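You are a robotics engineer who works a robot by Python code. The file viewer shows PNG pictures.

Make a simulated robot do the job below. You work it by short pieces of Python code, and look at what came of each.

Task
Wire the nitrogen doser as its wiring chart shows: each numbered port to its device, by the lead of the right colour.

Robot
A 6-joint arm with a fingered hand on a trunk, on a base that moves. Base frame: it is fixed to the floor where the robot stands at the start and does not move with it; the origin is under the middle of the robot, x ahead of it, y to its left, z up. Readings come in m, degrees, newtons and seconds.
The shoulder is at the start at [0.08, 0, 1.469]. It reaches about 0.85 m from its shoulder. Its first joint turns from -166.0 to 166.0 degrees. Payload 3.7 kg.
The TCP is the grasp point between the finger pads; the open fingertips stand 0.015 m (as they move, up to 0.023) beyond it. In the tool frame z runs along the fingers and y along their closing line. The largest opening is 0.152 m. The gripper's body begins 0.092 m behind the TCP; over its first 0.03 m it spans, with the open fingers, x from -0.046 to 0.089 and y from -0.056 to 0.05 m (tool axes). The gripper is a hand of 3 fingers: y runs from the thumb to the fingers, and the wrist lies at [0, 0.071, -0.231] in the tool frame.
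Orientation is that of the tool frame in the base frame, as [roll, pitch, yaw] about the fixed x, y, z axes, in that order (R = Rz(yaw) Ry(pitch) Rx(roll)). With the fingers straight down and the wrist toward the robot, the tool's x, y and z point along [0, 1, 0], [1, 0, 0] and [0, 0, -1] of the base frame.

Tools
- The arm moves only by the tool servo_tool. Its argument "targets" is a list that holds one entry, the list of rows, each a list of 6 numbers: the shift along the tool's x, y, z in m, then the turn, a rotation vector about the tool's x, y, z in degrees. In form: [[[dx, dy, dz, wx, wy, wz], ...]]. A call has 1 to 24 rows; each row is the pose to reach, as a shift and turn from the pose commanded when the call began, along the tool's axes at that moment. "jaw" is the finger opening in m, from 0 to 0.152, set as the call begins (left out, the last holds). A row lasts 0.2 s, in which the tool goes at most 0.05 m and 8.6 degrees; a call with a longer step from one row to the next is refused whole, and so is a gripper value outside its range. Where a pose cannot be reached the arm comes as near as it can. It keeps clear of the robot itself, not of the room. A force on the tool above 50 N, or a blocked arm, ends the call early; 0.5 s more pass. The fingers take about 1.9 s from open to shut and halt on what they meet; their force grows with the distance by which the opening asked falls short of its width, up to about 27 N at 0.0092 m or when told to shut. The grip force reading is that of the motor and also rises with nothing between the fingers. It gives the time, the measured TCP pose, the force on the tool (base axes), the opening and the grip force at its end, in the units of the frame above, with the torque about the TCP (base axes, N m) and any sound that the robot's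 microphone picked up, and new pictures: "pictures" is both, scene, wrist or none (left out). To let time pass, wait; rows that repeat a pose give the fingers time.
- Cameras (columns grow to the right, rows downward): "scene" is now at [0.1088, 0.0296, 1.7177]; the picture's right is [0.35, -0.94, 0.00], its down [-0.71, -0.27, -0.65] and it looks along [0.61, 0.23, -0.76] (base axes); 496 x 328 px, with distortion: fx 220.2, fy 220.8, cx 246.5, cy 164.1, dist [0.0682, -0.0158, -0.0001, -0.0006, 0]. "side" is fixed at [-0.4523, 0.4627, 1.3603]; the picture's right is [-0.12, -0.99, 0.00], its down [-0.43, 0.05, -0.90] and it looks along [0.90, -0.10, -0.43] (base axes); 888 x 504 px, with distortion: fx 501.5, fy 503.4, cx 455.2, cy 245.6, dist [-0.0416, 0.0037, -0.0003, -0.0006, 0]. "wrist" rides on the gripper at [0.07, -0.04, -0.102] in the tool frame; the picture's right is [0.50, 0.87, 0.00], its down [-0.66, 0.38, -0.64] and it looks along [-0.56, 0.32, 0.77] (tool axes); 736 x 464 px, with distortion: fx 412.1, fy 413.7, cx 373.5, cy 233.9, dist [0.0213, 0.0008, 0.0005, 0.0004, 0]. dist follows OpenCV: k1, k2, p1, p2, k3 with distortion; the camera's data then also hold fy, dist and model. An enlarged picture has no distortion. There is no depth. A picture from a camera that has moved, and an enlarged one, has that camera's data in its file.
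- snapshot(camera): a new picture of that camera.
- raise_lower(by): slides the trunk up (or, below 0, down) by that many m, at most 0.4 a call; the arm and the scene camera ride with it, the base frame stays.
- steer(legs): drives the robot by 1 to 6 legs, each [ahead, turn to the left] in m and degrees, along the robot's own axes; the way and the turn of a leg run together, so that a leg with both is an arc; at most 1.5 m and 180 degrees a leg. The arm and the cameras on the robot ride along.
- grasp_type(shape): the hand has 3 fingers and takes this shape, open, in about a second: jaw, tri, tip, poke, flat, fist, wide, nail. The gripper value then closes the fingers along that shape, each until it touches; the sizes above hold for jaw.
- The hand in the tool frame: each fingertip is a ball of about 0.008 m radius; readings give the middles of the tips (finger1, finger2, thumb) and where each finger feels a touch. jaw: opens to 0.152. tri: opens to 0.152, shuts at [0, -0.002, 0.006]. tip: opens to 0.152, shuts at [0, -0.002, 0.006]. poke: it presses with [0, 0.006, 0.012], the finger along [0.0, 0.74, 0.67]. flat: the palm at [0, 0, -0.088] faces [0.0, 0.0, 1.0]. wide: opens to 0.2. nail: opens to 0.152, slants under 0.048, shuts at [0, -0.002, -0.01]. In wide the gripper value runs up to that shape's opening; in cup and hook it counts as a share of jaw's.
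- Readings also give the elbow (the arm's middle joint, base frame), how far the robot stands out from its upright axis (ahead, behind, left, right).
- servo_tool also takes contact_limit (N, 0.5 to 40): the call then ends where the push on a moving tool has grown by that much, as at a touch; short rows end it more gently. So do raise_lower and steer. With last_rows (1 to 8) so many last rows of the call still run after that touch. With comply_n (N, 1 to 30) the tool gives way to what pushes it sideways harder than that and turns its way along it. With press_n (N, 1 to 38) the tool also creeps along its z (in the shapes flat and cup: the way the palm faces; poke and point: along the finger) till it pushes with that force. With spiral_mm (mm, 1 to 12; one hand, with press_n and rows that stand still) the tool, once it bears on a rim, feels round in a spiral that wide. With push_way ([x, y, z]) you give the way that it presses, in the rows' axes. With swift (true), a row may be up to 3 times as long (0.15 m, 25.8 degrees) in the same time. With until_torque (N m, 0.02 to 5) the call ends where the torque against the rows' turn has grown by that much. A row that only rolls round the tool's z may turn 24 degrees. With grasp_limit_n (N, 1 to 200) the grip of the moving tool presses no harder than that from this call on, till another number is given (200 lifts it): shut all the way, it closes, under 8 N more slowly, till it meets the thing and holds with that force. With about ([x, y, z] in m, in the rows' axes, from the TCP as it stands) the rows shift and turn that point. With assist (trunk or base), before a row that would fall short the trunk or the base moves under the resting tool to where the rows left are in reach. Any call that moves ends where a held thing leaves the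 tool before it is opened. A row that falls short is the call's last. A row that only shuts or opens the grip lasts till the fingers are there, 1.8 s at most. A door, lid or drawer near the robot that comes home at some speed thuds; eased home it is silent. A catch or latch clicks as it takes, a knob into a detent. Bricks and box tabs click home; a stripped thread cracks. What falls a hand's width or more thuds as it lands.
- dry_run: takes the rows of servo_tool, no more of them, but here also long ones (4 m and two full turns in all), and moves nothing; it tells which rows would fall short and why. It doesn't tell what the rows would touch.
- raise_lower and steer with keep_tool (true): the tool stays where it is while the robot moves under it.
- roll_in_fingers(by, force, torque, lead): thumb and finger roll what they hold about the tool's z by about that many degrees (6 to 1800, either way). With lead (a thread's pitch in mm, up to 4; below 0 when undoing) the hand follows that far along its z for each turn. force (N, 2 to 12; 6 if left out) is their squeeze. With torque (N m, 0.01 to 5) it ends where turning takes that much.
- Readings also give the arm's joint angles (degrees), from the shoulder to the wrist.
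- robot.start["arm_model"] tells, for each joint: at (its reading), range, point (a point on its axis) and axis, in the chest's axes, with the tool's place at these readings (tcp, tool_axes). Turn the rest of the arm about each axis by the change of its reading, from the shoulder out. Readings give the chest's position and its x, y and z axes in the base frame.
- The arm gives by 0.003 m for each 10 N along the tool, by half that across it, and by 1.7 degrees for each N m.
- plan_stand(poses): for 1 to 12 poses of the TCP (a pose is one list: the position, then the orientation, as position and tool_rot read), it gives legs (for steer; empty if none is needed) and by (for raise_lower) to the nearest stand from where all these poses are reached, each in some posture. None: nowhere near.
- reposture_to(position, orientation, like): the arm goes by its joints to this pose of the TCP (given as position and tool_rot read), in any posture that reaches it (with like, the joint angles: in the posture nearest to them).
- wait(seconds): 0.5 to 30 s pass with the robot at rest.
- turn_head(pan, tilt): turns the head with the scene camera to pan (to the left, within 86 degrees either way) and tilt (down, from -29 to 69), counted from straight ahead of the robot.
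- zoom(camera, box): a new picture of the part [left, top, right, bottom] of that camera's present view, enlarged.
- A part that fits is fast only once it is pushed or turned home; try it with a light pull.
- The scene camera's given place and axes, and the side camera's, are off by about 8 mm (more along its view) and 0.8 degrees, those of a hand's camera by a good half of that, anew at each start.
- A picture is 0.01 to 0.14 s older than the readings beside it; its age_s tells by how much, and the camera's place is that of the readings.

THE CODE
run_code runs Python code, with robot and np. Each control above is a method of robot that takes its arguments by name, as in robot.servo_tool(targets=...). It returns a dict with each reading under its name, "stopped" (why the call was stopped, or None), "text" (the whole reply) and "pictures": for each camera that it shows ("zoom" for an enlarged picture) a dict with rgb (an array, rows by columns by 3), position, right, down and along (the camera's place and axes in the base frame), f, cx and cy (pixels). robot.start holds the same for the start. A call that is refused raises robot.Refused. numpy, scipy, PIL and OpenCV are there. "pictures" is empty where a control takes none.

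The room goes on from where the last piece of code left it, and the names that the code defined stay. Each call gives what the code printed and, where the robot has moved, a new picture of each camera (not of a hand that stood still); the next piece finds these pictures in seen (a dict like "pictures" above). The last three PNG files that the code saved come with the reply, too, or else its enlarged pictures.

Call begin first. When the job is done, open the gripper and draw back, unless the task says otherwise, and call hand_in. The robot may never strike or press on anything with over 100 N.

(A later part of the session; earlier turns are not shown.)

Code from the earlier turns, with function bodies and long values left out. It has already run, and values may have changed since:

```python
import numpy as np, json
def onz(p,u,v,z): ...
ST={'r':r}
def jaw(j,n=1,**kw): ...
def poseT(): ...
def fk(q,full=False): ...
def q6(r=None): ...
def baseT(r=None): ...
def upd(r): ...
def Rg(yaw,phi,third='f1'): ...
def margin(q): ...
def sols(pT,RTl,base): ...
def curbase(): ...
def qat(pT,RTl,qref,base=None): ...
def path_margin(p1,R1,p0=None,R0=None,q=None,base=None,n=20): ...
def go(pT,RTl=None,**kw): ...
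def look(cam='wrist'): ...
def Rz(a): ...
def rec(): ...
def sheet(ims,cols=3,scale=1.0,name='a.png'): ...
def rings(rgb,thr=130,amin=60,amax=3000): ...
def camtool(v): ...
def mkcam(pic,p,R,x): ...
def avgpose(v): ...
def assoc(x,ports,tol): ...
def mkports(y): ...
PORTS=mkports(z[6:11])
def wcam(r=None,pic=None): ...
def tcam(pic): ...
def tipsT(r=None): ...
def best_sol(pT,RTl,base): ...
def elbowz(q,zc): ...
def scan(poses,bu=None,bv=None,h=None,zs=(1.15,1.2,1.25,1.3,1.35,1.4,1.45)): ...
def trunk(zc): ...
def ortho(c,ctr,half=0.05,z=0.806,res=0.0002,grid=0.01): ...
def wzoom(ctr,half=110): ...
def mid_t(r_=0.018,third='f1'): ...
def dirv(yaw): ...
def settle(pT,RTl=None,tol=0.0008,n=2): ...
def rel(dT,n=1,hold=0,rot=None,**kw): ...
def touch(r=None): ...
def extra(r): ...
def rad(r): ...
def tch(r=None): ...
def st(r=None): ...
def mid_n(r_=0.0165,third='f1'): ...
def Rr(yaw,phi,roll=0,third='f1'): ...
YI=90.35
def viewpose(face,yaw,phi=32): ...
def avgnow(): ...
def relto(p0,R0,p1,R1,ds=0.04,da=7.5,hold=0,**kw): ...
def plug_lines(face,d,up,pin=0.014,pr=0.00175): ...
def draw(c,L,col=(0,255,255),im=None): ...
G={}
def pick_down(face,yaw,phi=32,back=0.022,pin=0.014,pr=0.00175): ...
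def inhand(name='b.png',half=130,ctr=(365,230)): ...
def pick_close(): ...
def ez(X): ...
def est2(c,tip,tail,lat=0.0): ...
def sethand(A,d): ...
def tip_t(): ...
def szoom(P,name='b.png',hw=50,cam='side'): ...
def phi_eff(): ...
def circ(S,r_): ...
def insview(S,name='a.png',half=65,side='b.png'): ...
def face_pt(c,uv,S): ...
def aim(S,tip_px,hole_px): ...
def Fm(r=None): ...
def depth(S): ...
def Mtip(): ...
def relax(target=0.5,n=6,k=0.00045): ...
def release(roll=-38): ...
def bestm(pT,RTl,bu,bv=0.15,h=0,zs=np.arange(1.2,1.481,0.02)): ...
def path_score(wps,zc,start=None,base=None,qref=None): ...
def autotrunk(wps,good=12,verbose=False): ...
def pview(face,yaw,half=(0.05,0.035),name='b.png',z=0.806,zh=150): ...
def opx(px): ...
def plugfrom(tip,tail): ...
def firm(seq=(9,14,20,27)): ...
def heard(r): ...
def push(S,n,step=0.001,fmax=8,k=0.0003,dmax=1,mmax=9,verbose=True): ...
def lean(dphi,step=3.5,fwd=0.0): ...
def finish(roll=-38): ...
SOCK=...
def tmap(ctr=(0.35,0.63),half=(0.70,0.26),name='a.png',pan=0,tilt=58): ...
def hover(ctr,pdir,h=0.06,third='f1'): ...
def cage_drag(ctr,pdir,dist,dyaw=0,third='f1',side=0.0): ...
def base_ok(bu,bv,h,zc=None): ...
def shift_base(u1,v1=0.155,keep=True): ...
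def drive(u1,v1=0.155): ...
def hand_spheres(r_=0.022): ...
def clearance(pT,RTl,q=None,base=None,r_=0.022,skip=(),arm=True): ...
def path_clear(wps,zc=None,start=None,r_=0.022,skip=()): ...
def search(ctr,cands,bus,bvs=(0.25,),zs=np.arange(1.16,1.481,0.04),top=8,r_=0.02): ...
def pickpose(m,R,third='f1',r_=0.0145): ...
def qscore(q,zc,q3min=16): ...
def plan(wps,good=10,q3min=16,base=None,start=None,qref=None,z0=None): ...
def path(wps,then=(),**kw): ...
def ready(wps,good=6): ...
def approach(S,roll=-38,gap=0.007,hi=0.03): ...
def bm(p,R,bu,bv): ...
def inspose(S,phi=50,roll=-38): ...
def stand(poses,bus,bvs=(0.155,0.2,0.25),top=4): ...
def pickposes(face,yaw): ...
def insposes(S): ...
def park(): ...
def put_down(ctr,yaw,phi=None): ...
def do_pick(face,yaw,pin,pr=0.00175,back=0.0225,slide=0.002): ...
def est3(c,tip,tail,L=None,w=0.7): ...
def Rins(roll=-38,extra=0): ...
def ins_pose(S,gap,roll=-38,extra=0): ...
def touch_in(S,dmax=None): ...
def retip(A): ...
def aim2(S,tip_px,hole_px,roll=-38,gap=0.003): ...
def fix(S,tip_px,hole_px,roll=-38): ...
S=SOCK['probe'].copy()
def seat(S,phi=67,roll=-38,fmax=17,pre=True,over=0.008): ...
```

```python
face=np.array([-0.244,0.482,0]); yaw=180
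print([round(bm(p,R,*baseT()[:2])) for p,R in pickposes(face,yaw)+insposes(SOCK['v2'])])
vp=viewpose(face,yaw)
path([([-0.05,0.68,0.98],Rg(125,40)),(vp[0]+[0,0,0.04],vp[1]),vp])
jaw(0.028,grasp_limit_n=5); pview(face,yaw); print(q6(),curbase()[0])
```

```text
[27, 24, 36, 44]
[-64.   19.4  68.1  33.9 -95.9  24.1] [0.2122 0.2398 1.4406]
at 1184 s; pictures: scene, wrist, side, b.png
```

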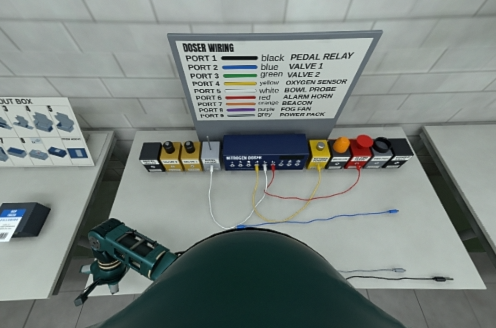

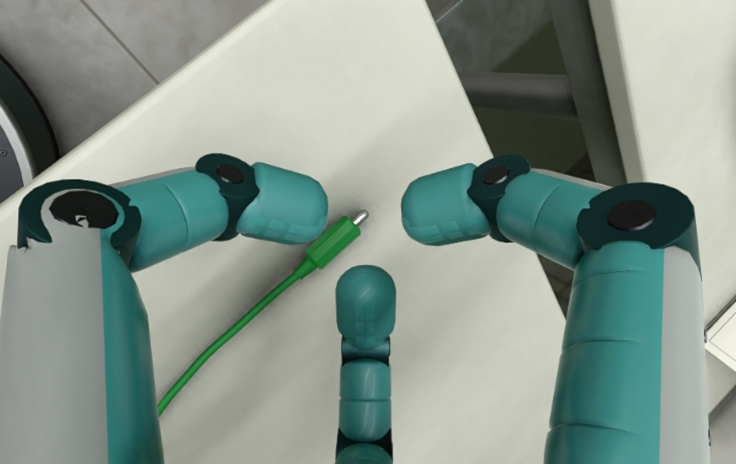

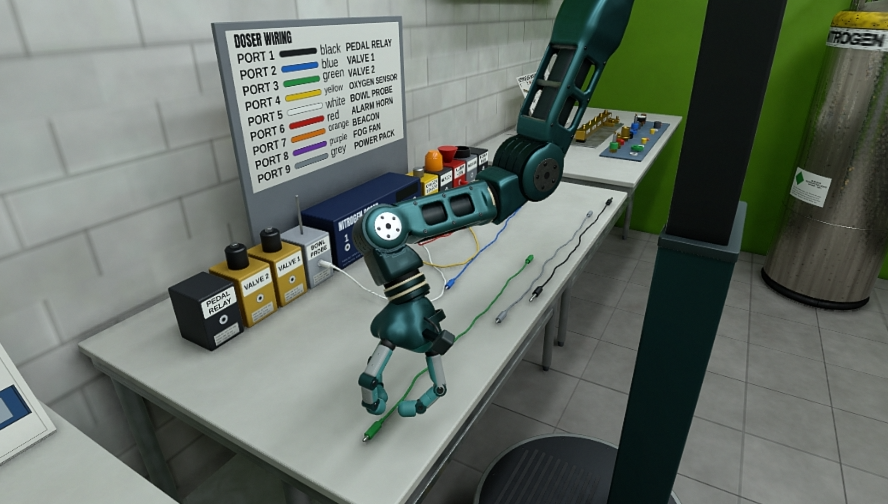

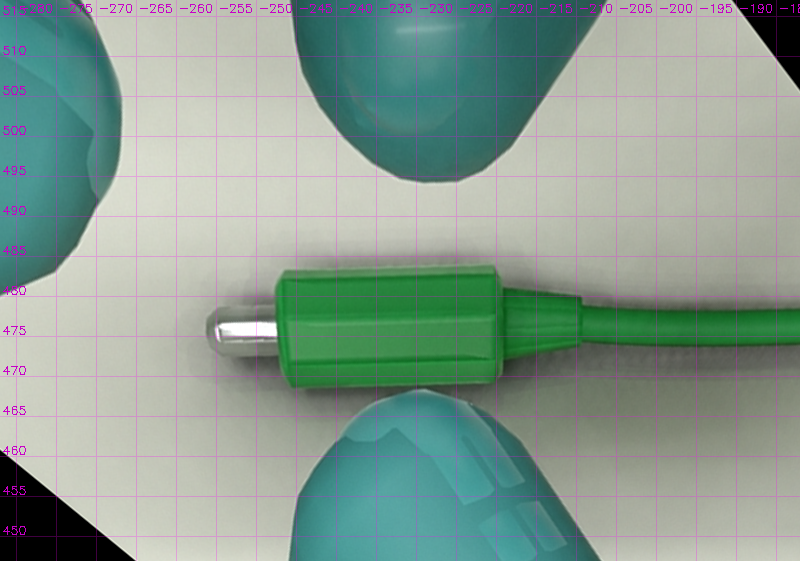

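```python
face,yaw,pin=plugfrom((206,332),(582,320))
do_pick(face,yaw,0.009,pr=0.00275,back=0.023)
p,R=poseT(); path([(p+[0,0,0.05],R),([-0.19,0.62,0.90],Rg(145,35)),([-0.13,0.76,0.90],Rr(YI,50,-25))],ds=0.02,da=5)
c=inhand('c.png'); cw=wcam(look()); E=rings(cw['rgb'])
for e in E: print(e.round(1),face_pt(cw,e[:2],SOCK['v1']).round(4))
```

```text
face [-0.2472  0.4758  0.    ] yaw -178.172031755695 pin 0.009023930078205913
p=[-236.6  476.9  806.8] F=[ 0.2 -0.   3.7] w=0.0275 gf=0.1 rad=[[21.5, 21.6, 21.6], [-10.1, -10.0, -9.7]] tipsz=[826.7 809.7 809.1] touch=[None, [-211.3, 515.5, 799.6], [-208.3, 439.3, 800.0]]  []
planned face [-0.2453  0.4751] centred face [-0.2474  0.4759] tips z [0.8267 0.8097 0.8091]
p=[-236.2  477.7  805.8] F=[0.9 0.5 5.5] w=0.0127 gf=4.9 rad=[[10.5, 15.2, 15.4], [-12.1, -10.5, -10.4]] tipsz=[821.6 811.  810.4] touch=[[-237.1, 475.9, 812.0], [-213.0, 509.9, 800.1], [-225.5, 471.5, 806.1]]  []
p=[-236.5  476.   820.6] F=[ 1.   0.2 -0.6] w=0.0118 gf=3.6 rad=[[11.3, 14.1, 15.4], [-9.3, -9.6, -10.4]] tipsz=[834.5 824.9 825.3] touch=[[-240.2, 476.3, 826.3], [-227.0, 482.1, 819.6], [-225.7, 469.3, 822.1]]  []
p=[-236.6  476.5  820.8] F=[-0.2  0.  -0.2] w=0.0103 gf=19.5 rad=[[8.4, 14.1, 13.6], [-11.8, -11.3, -11.5]] tipsz=[835.2 826.7 827. ] touch=[[-235.9, 475.8, 827.1], [-229.4, 482.5, 822.6], [-227.2, 470.1, 823.4]]  []
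[431.8 314.7   5.   16.2] [0.1914 0.8533 0.8489]
[429.8 301.    5.7  17.4] [0.1557 0.8531 0.8489]
[714.3 232.3   9.5  22.4] [-0.0777  0.8516  0.9966]
[399.5  88.6  21.3  33.5] [-0.1041  0.8515  0.8488]
at 1206 s; pictures: scene, wrist, side, a.png, b.png, c.png
```

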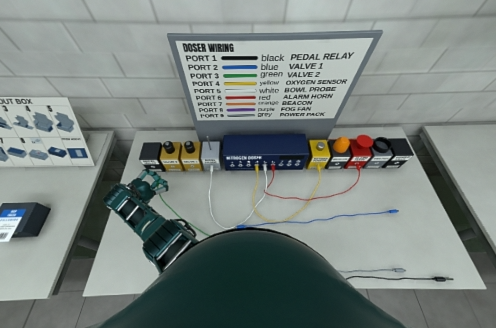

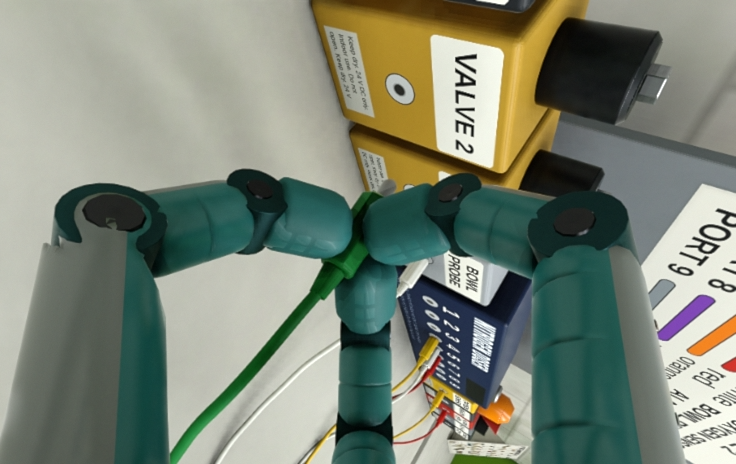

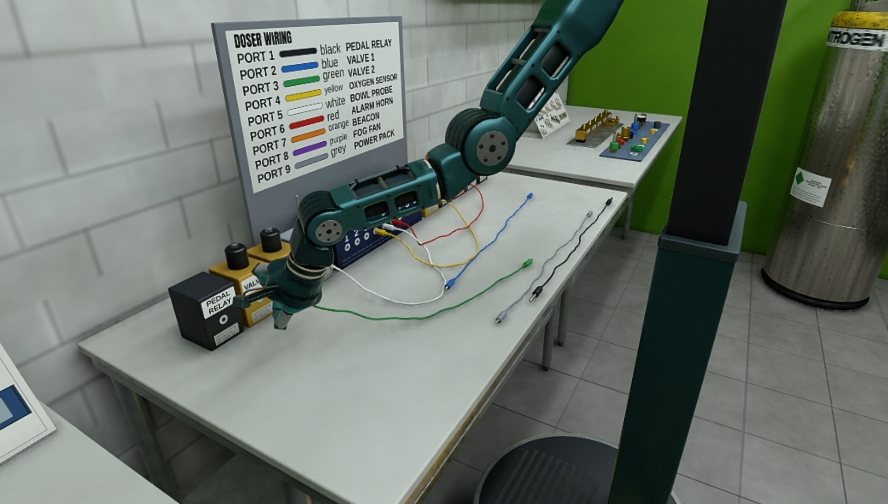

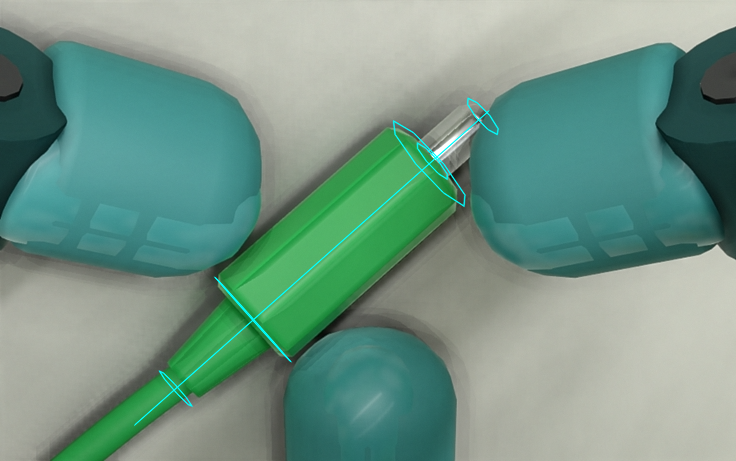

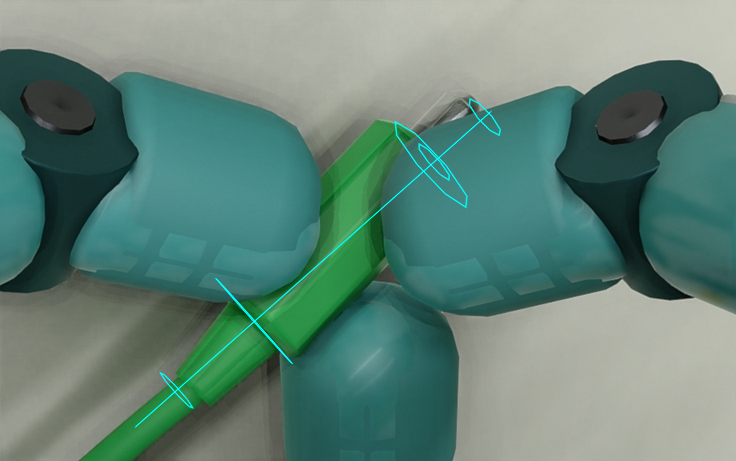

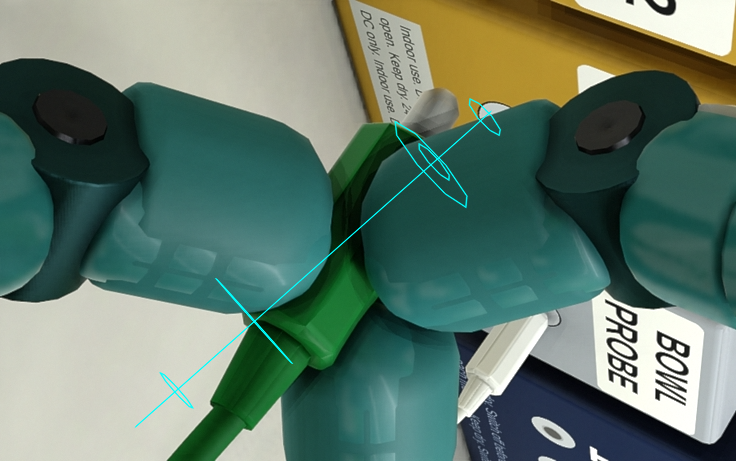

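```python
est3(c,(452,93),(230,415))
SOCK['v2']=np.array([-0.1041,0.8515,0.8493]); SOCK['pedal']=np.array([-0.1885,0.851,0.8493])
S=SOCK['v2'].copy(); RL=-28; approach(S,roll=RL)
```

```text
len0 49.0 skew -3.0 tip [13.2 -1.1 16.7] tail [-15.6   0.7 -21. ] phi 52.6
p=[-105.2  823.6  848.9] F=[0.1 1.2 0.3] w=0.0104 gf=18.8 rad=[[9.8, 13.8, 13.6], [-10.4, -11.3, -11.5]] tipsz=[861.6 856.1 844.5] touch=[[-107.4, 821.0, 854.1], [-99.9, 814.5, 850.5], [-111.9, 813.5, 845.4]]  []
tip-socket mm [-1.3 -7.6 -1.1]
at 1214 s; pictures: scene, wrist, side, a.png
```

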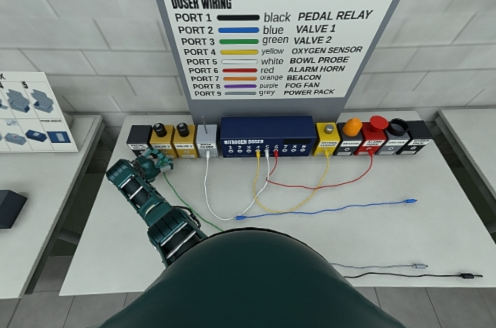

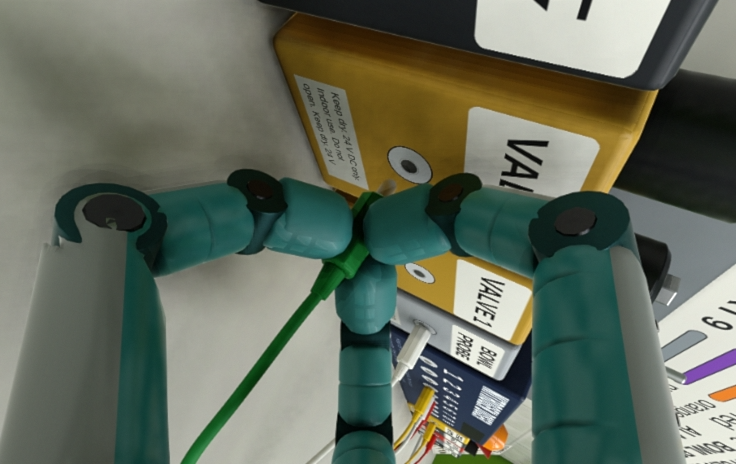

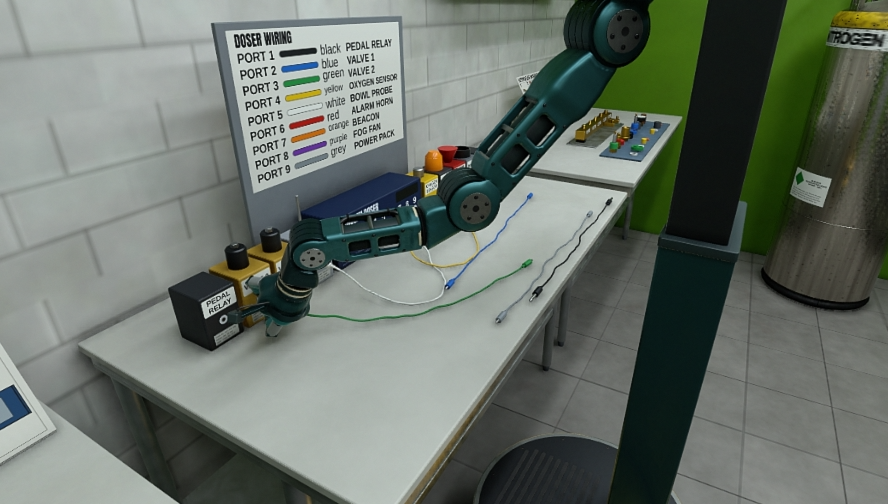

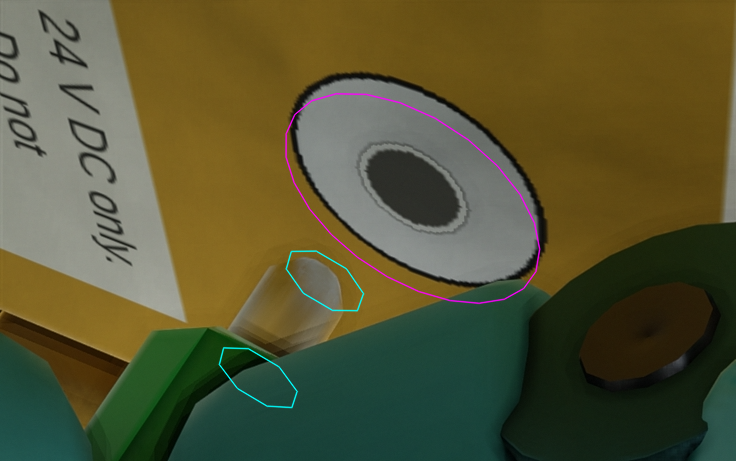

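```python
aim2(S,(322,268),(412,188),roll=RL); st()
```

```text
hole [-105.5  851.5  849.6] tip->hole [-0.6  7.5  2.2] phi 54.3
F [-0.1  0.4 -0.3] depth 0.5
tip-socket mm [ 0.4 -0.4  0.5]
p=[-103.5  829.9  849.5] F=[-0.6 -0.  -0.1] w=0.0109 gf=20.4 rad=[[10.6, 13.8, 13.6], [-10.5, -11.3, -11.5]] tipsz=[862.3 856.4 844.7] touch=[[-106.1, 828.7, 855.9], [-98.4, 820.6, 851.5], [-109.6, 821.1, 844.1]]  []
at 1218 s; pictures: scene, wrist, side, a.png
```

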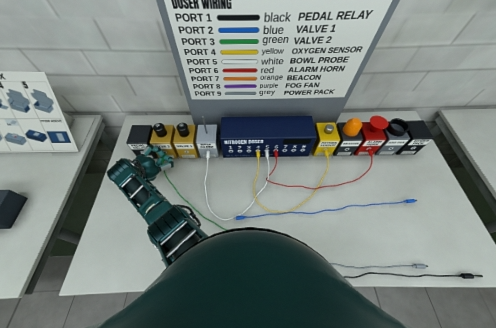

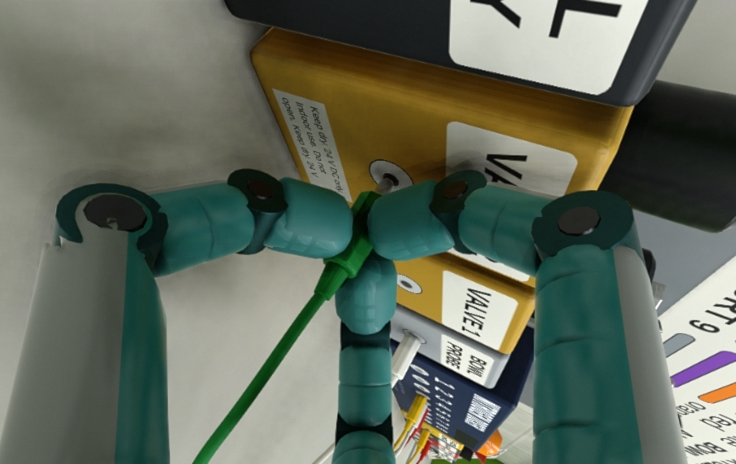

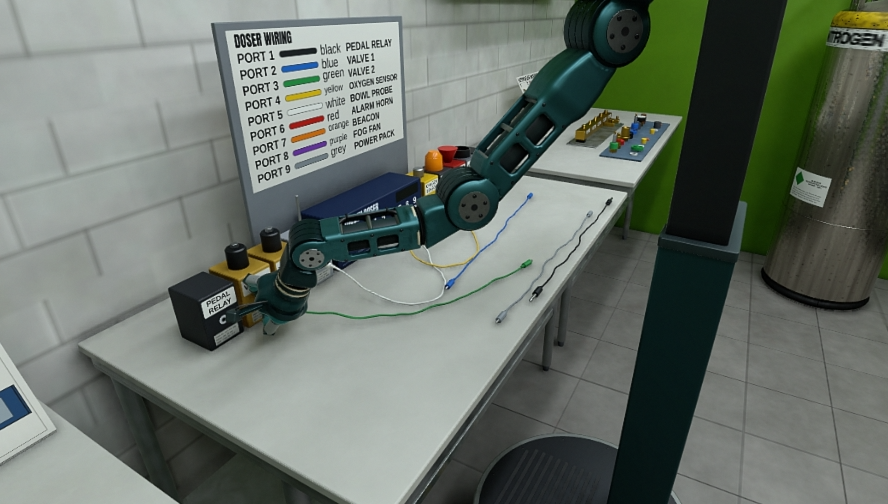

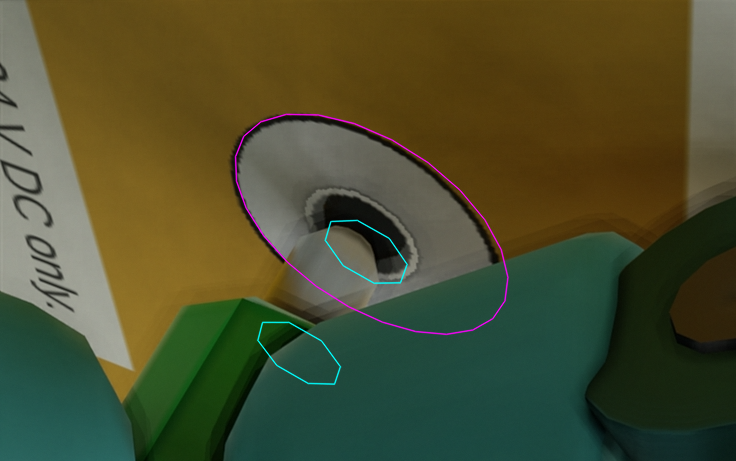

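```python
push(S,8,fmax=5.5,dmax=0.0045,mmax=0.12); st(); insview(S,side=None,half=62)
```

```text
d2.0 F[-0.6 -0.   0.5] M0.02  | d2.3 F[-0.4 -1.5  1.6] M0.02  | d2.2 F[-0.9 -3.1  1. ] M0.02  | d2.3 F[-0.4 -3.   1. ] M0.01  | d4.0 F[-1.9 -4.   0.2] M0.05  | d4.3 F[-0.9 -4.8  1.4] M0.04  | d3.1 F[-0.3 -6.4  1.1] M0.07 
push -> force
p=[-105.9  833.2  851.7] F=[-0.3 -6.4  1.1] w=0.0102 gf=26.9 rad=[[10.6, 14.8, 12.9], [-11.9, -11.1, -11.2]] tipsz=[865.1 858.4 847.4] touch=[[-108.4, 832.2, 857.8], [-100.5, 824.0, 853.3], [-111.2, 824.8, 848.6]]  []
tip-socket mm [-1.2  2.7  2.4]
at 1228 s; pictures: scene, wrist, side, a.png
```

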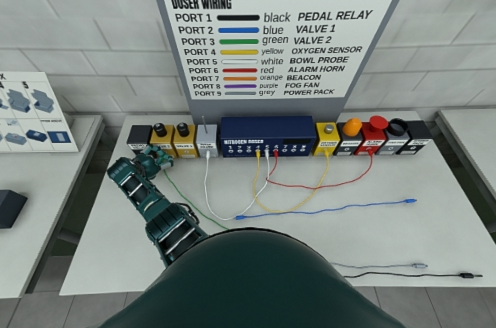

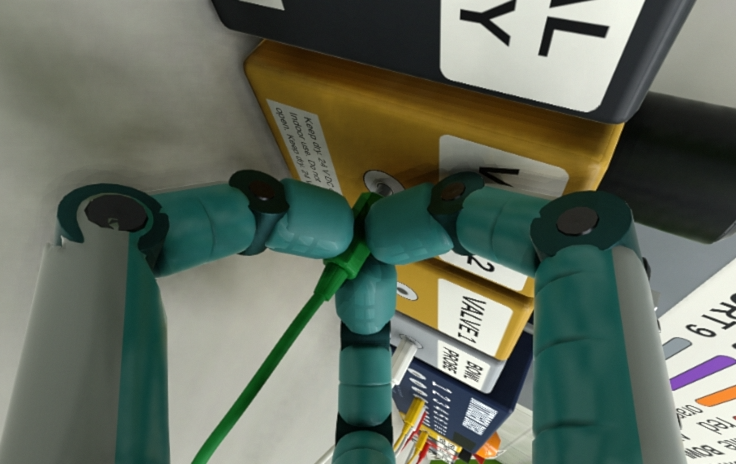

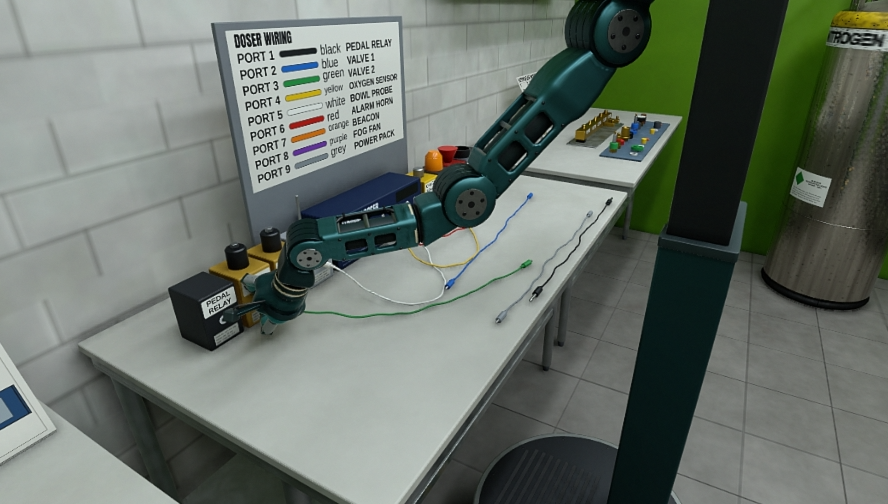

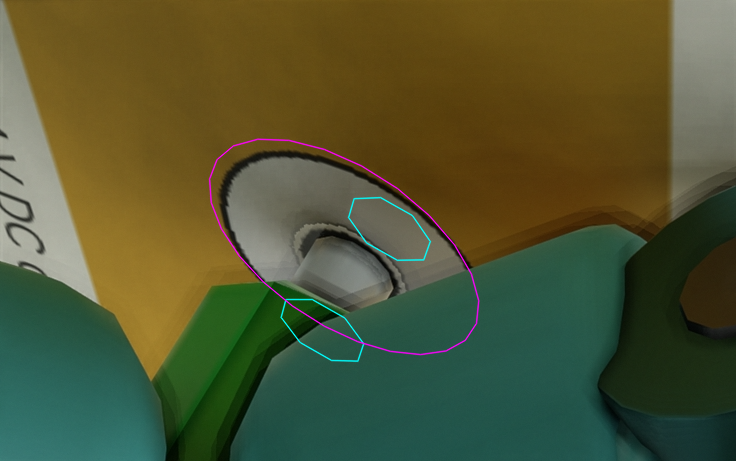

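```python
push(S,8,fmax=10,dmax=0.0065,mmax=0.14,k=0.00015); st(); insview(S,side=None,half=62)
```

```text
d3.1 F[-0.2 -7.1  0.6] M0.11  | d3.2 F[-0.2 -8.6  0.5] M0.12  | d3.4 F[  0.4 -10.4   1.9] M0.17 
push -> force
p=[-106.2  833.5  852. ] F=[  0.4 -10.4   1.9] w=0.0101 gf=26.8 rad=[[9.7, 14.8, 12.9], [-12.6, -11.1, -11.2]] tipsz=[865.3 858.7 847.7] touch=[[-108.8, 831.4, 857.6], [-101.2, 824.5, 853.6], [-110.7, 825.6, 848.7]]  []
tip-socket mm [-1.4  3.   2.6]
at 1233 s; pictures: scene, wrist, side, a.png
```

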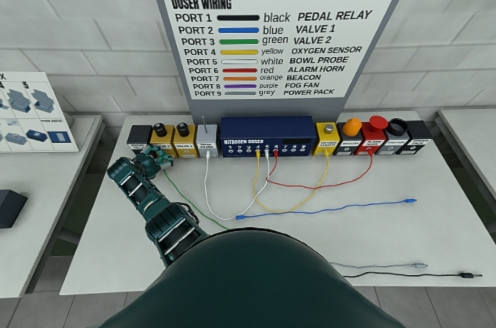

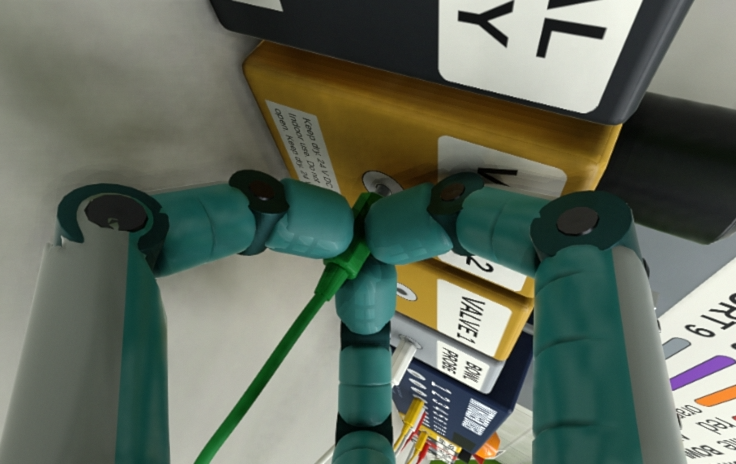

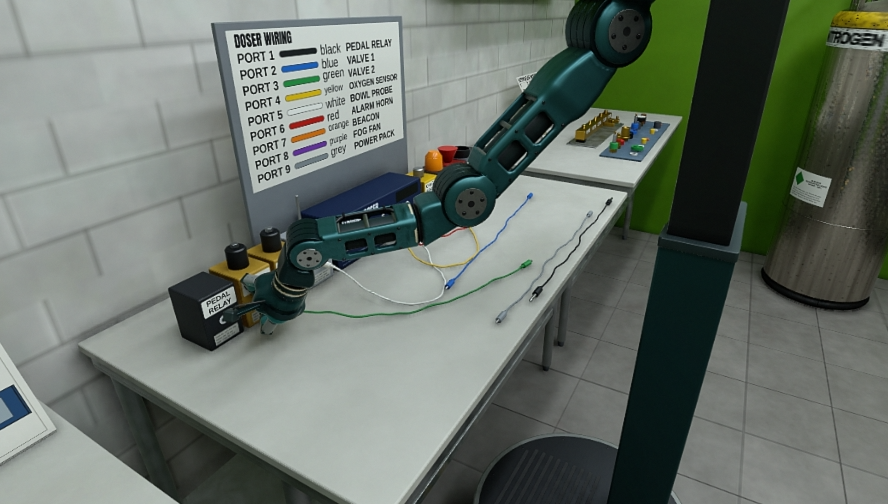

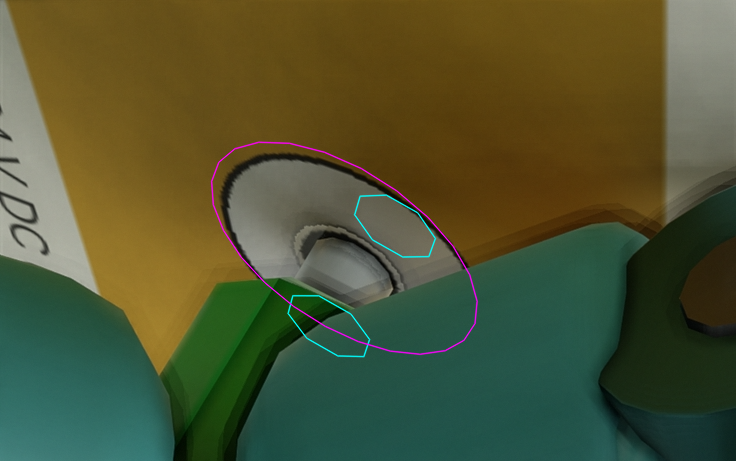

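```python
lean(6,step=2); print('depth',depth(S),Mtip()); st(); insview(S,side=None,half=62)
```

```text
lean F[ 0.1 -9.7  0.6]  | F[-0.4 -8.8  0.4]  | F[ 0.  -8.9  0.6]  phi 60.3
depth 0.005957717403994191 [-0.0229  0.0103 -0.0682]
p=[-105.6  836.   851.4] F=[ 0.  -8.9  0.6] w=0.0101 gf=27.2 rad=[[10.2, 14.8, 12.9], [-9.8, -11.1, -11.2]] tipsz=[863.7 857.1 846. ] touch=[[-108.8, 835.0, 857.2], [-99.9, 827.9, 852.8], [-110.1, 827.7, 846.6]]  []
tip-socket mm [-0.9  5.1  0.8]
at 1238 s; pictures: scene, wrist, side, a.png
```

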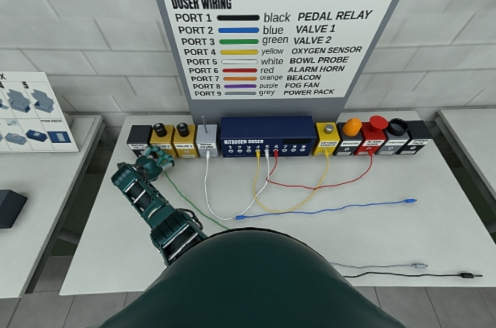

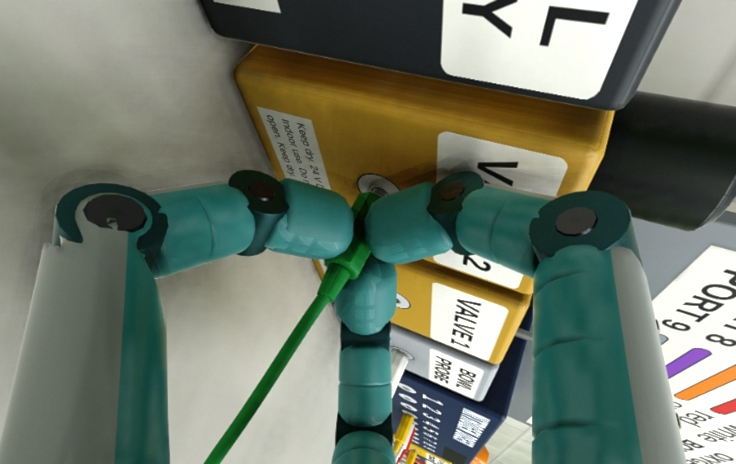

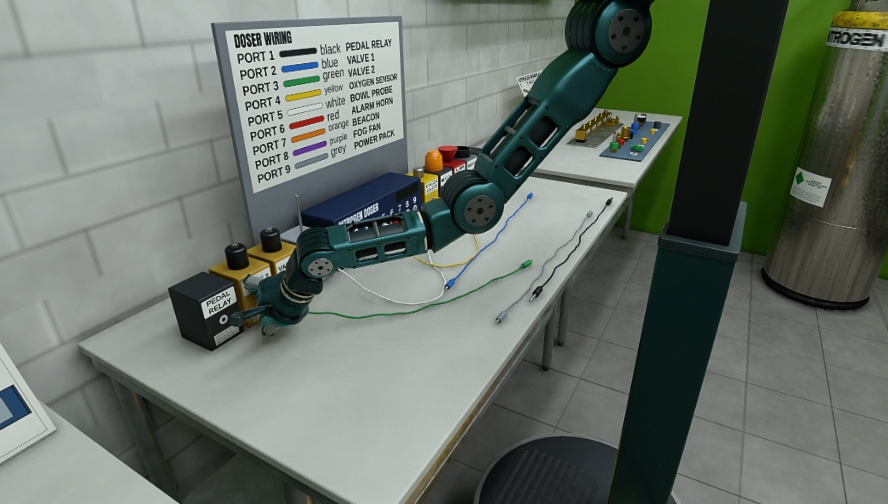

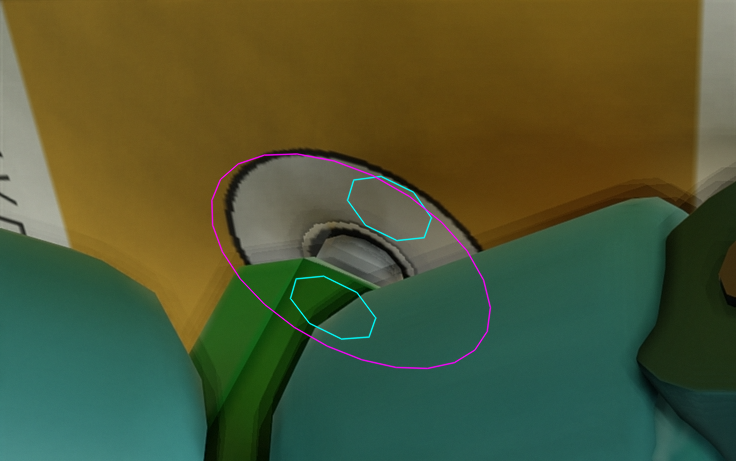

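```python
seat(S,roll=RL,pre=False)
```

```text
lean F[ 0.  -8.9 -1.2]  | F[ 0.5 -8.  -1.8]  phi 67.0
d6.4 F[ 0.6 -8.9 -2.6] M0.06  | d6.5 F[  0.9 -10.3  -1.2] M0.04  | d8.1 F[ 0.5 -9.1 -0.9] M0.02  | d9.6 F[ 0.5 -8.6 -0.8] M0.05 heard: snap
push -> heard
relaxed F [-0.1 -0.3 -0.1] M [ 0.   -0.05 -0.02] d 9.3
p=[-105.4  839.1  851. ] F=[-0.   0.1 -0.1] w=0.0185 gf=0.0 rad=[[17.4, 18.4, 17.2], [-10.2, -9.7, -9.8]] tipsz=[868.8 854.7 840.1] touch=[[-124.8, 850.0, 888.6], None, None]  []
p=[-105.3  832.2  851.8] F=[-0.5  0.3  0.7] w=0.0185 gf=0.1 rad=[[17.4, 18.4, 17.2], [-10.2, -9.7, -9.8]] tipsz=[869.6 855.5 840.8] touch=None  []
p=[-110.5  820.4  861. ] F=[-0.3  0.7 -0.9] w=0.0245 gf=0.1 rad=[[21.8, 20.2, 21.8], [-10.2, -10.0, -9.3]] tipsz=[882.6 863.3 846. ] touch=None  []
p=[-120.9  809.4  898.3] F=[-0.1  0.6  1. ] w=0.0245 gf=0.1 rad=[[21.8, 20.9, 21.8], [-10.2, -9.9, -9.3]] tipsz=[919.9 902.5 883.3] touch=None  []
at 1259 s; pictures: scene, wrist, side, a.png
```

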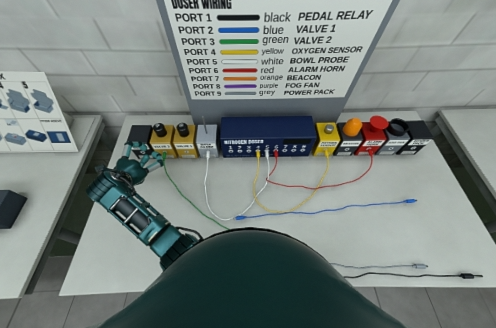

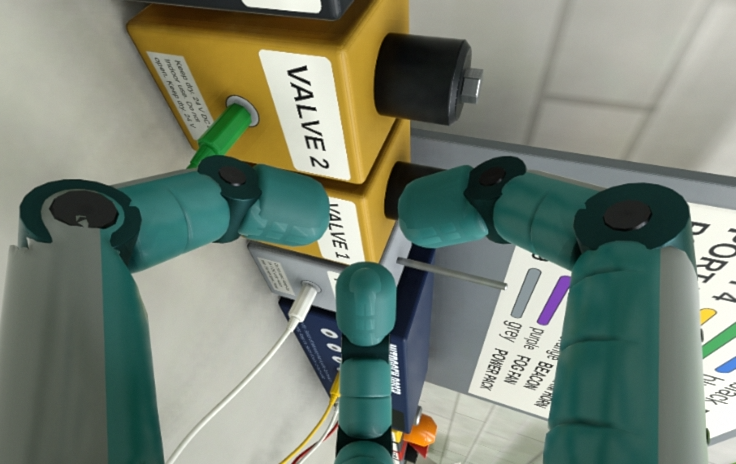

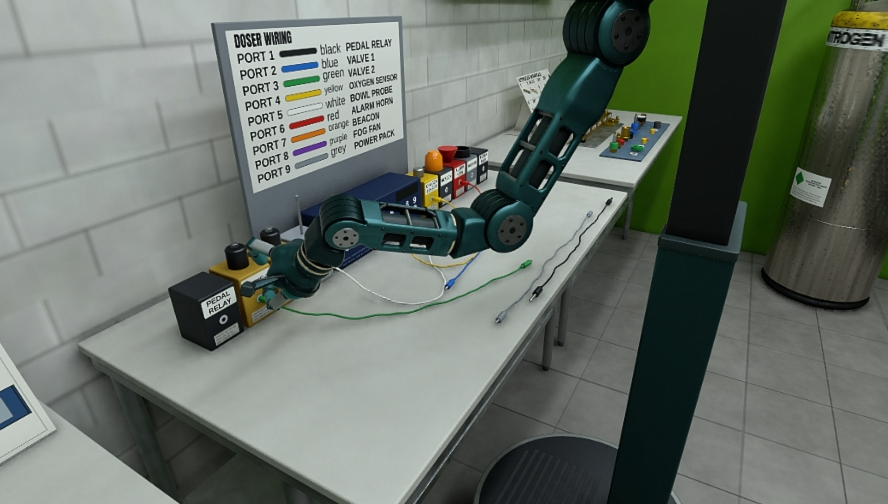

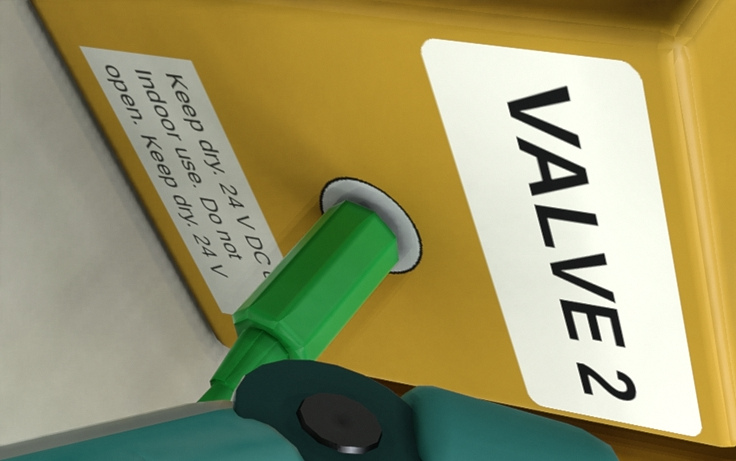

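```python
face=np.array([0.385,0.487,0]); yaw=0
print([round(bm(p,R,*baseT()[:2])) for p,R in pickposes(face,yaw)+insposes(PORTS[2])+[hover(face,90),hover(face,90,0)]])
stand(pickposes(face,yaw)+insposes(PORTS[2])+[hover(face,90),hover(face,90,0)],np.arange(0.0,0.46,0.05),bvs=(0.05,0.1,0.155,0.24))
vp=viewpose(face,yaw)
print(plan([([0.1,0.70,0.98],Rg(80,40)),(vp[0]+[0,0,0.04],vp[1]),vp])[0])
```

```text
[41, 38, 55, 57, -12, 1]
(10, 0.4, 0.05, [13, 20, 25, 32, 10, 22])
(8, 0.05, 0.05, [56, 55, 34, 33, 8, 8])
(8, 0.05, 0.1, [59, 56, 39, 40, 8, 8])
(8, 0.4, 0.1, [11, 17, 34, 40, 8, 20])
10.104432065987567
at 1259 s; pictures: none, as the robot has not moved
```

```python
path([([0.1,0.70,0.98],Rg(80,40)),(vp[0]+[0,0,0.04],vp[1]),vp])
jaw(0.028,grasp_limit_n=5); pview(face,yaw,half=(0.05,0.055),zh=200); print(q6(),curbase()[0])
```

```text
["out of reach, approached as far as the arm can: row 8 (row 8: the arm would meet the robot's body; short by 0.005 m and 1.0 degrees)"]
Traceback (most recent call last):
  File "code138", line 1, in <module>
    path([([0.1,0.70,0.98],Rg(80,40)),(vp[0]+[0,0,0.04],vp[1]),vp])
    ~~~~^^^^^^^^^^^^^^^^^^^^^^^^^^^^^^^^^^^^^^^^^^^^^^^^^^^^^^^^^^^
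  File "code110", line 55, in path
    r=go(s[1],s[2],quiet=True,**kw)
  File "code20", line 22, in go
    print([l for l in r['text'].split('\n') if 'out of reach' in l]); raise RuntimeError('fell short')
                                                                      ^^^^^^^^^^^^^^^^^^^^^^^^^^^^^^^^
RuntimeError: fell short
at 1265 s; pictures: scene, wrist, side
```

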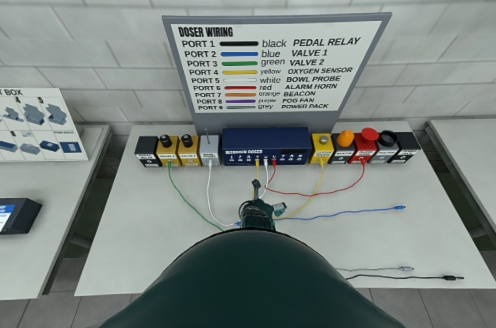

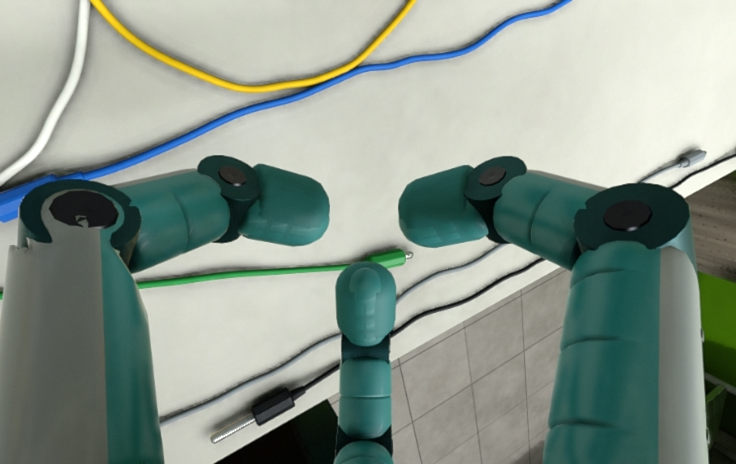

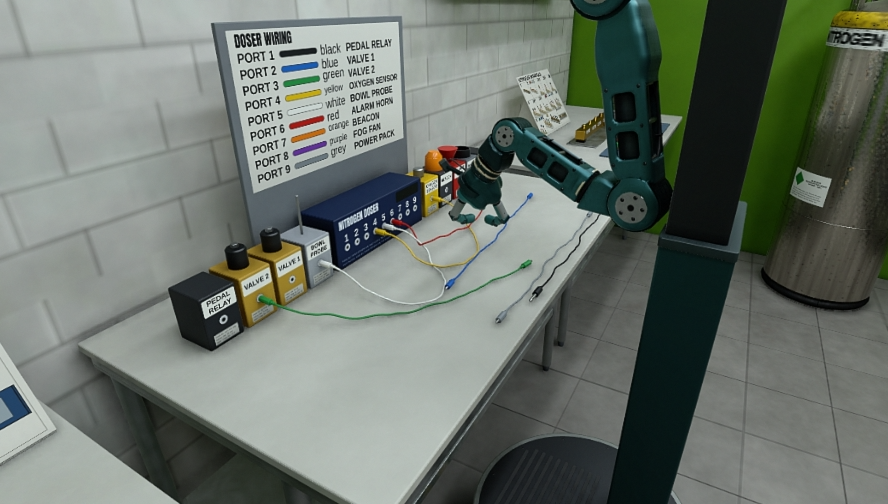

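```python
print(q6(),fk(q6(),True)[2][2])
cw=wcam(look()); print('green tip',onz(cw,413,255,0.806),'grey',onz(cw,400,295,0.802),onz(cw,440,275,0.802),onz(cw,480,258,0.802))
ELB=fk(q6(),True)[2][2][0]
def qscore(q,zc,q3min=16):
    e=fk(q,True)[2][2]; ex=e[0]+max(0,abs(e[1])-0.10)
    return min(margin(q),(e[2]+zc-0.90)*400,q[2]-q3min,(ex-ELB-0.005)*300)
stand(pickposes(face,yaw)+insposes(PORTS[2])+[hover(face,90),hover(face,90,0)],[0.21],bvs=(0.0,0.05,0.1,0.155))
r=upd(robot.steer(legs=[[-0.13,0]],keep_tool=True)); print(baseT(),r['stopped'])
path([(vp[0]+[0,0,0.04],vp[1]),vp])
jaw(0.028,grasp_limit_n=5); pview(face,yaw,half=(0.05,0.055),zh=200); print(q6(),curbase()[0])
```

```text
[  6.5 -21.8 135.5   8.5 -78.2 110.2] [-0.0137  0.0107 -0.3298]
green tip [0.3879 0.4775 0.806 ] grey [0.3726 0.4462 0.802 ] [0.4118 0.4464 0.802 ] [0.454  0.4437 0.802 ]
(11, 0.21, 0.0, [43, 43, 21, 28, 11, 17])
(3, 0.21, 0.05, [44, 45, 35, 36, 3, 19])
(-3, 0.21, 0.1, [29, 37, 40, 45, -3, 11])
(-7, 0.21, 0.155, [15, 24, 46, 50, -7, 6])
(np.float64(0.21372039200387277), np.float64(0.1115797653775583), np.float64(-0.8000000000000043)) None
[ 15.4  -1.9 105.3   1.8 -68.8 123.5] [0.2105 0.1111 1.3969]
at 1271 s; pictures: scene, wrist, side, b.png
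```

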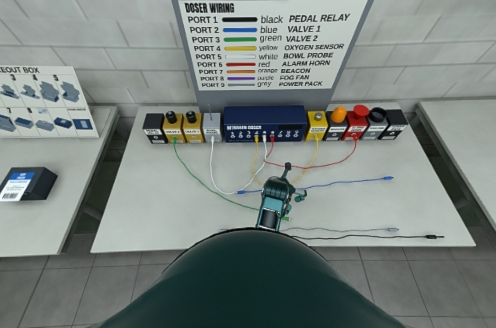

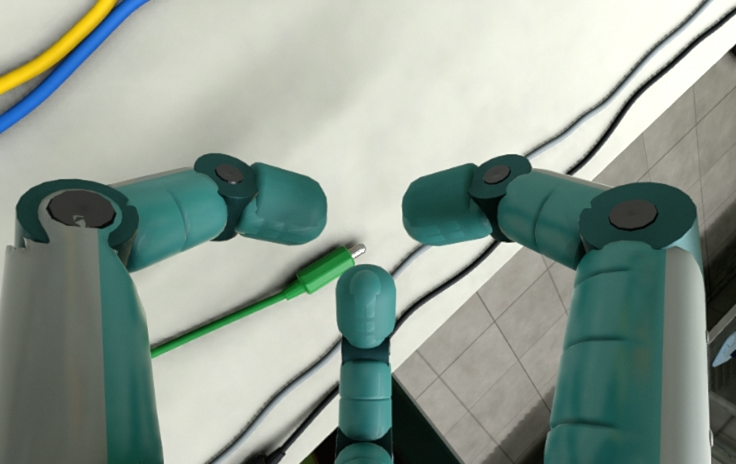

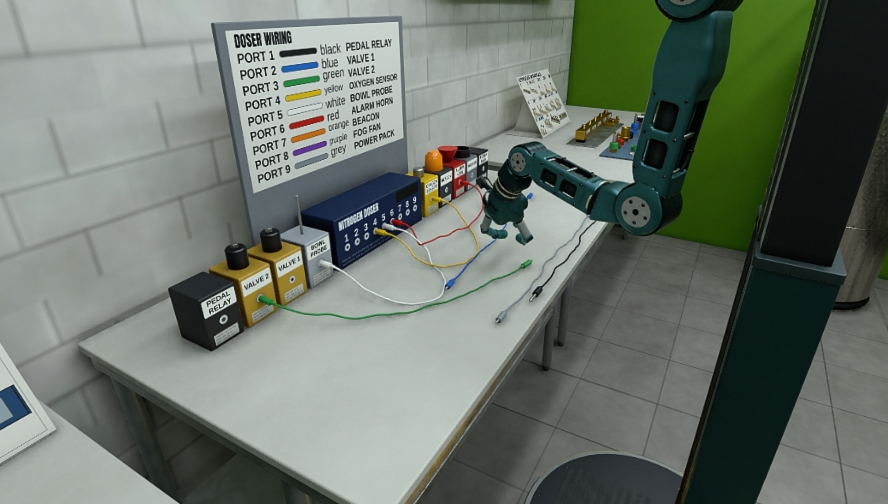

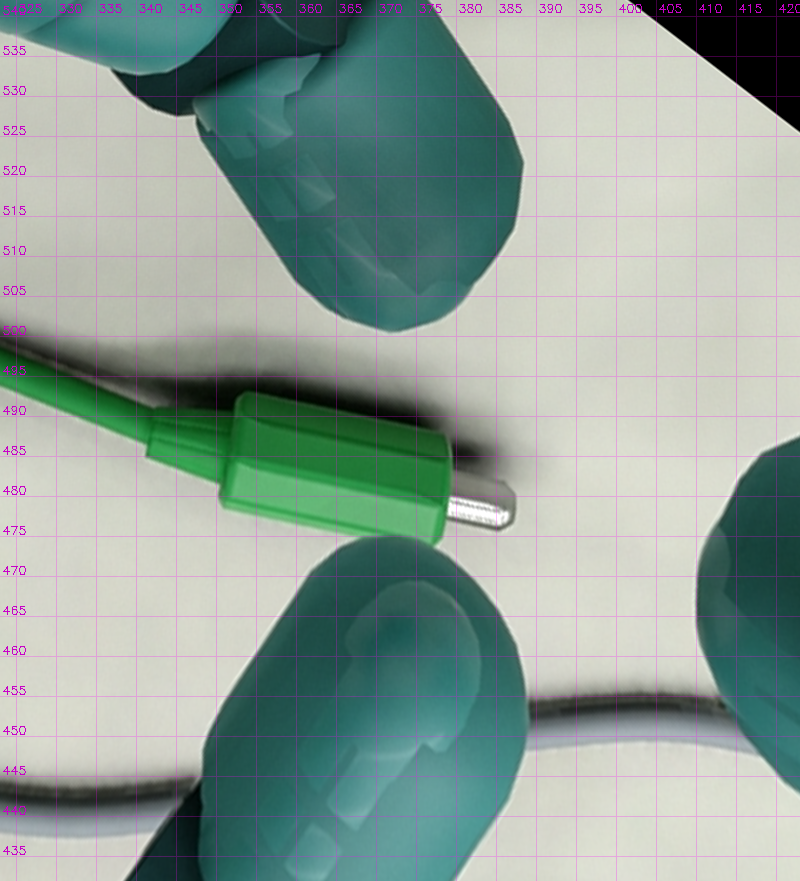

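```python
face,yaw,pin=plugfrom((516,508),(150,432))
do_pick(face,yaw,0.009,pr=0.00275,back=0.023,slide=0.0015)
p,R=poseT(); path([(p+[-0.04,0.02,0.05],R),([0.26,0.60,0.93],Rg(40,38)),([0.21,0.75,0.92],Rr(YI,50,-25))],ds=0.02,da=5)
c=inhand('c.png')
```

```text
face [0.379  0.4803 0.    ] yaw -11.730775332287402 pin 0.008725929632271645
p=[367.6 481.5 807.8] F=[ 0.4 -0.7  3.7] w=0.0273 gf=0.0 rad=[[22.9, 22.6, 22.0], [-10.1, -10.4, -8.9]] tipsz=[828.4 810.8 809.6] touch=[None, [333.0, 448.9, 800.9], [348.5, 524.7, 801.7]]  []
planned face [0.3782 0.479 ] centred face [0.3787 0.4793] tips z [0.8284 0.8108 0.8096]
p=[366.4 482.4 805.5] F=[-0.9 -0.9  5.4] w=0.014 gf=5.3 rad=[[11.6, 14.6, 15.5], [-12.2, -10.8, -11.2]] tipsz=[822.  810.6 811.1] touch=[[367.5, 481.5, 812.1], [356.1, 477.9, 804.8], [356.6, 491.0, 808.6]]  []
p=[367.3 484.1 820.1] F=[1.  0.7 0.7] w=0.0141 gf=3.3 rad=[[14.3, 14.6, 15.5], [-10.0, -10.8, -11.2]] tipsz=[836.1 825.2 825.7] touch=[[370.9, 481.0, 826.6], [356.0, 480.5, 821.0], [358.2, 492.4, 822.8]]  []
p=[366.9 482.8 822.4] F=[-0.1 -0.1 -0.5] w=0.0117 gf=18.5 rad=[[9.7, 13.7, 14.6], [-11.4, -12.5, -11.3]] tipsz=[837.2 829.2 828.2] touch=[[367.9, 482.7, 829.0], [357.1, 479.4, 824.9], [360.0, 490.1, 824.9]]  []
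at 1293 s; pictures: scene, wrist, side, a.png, b.png, c.png
```

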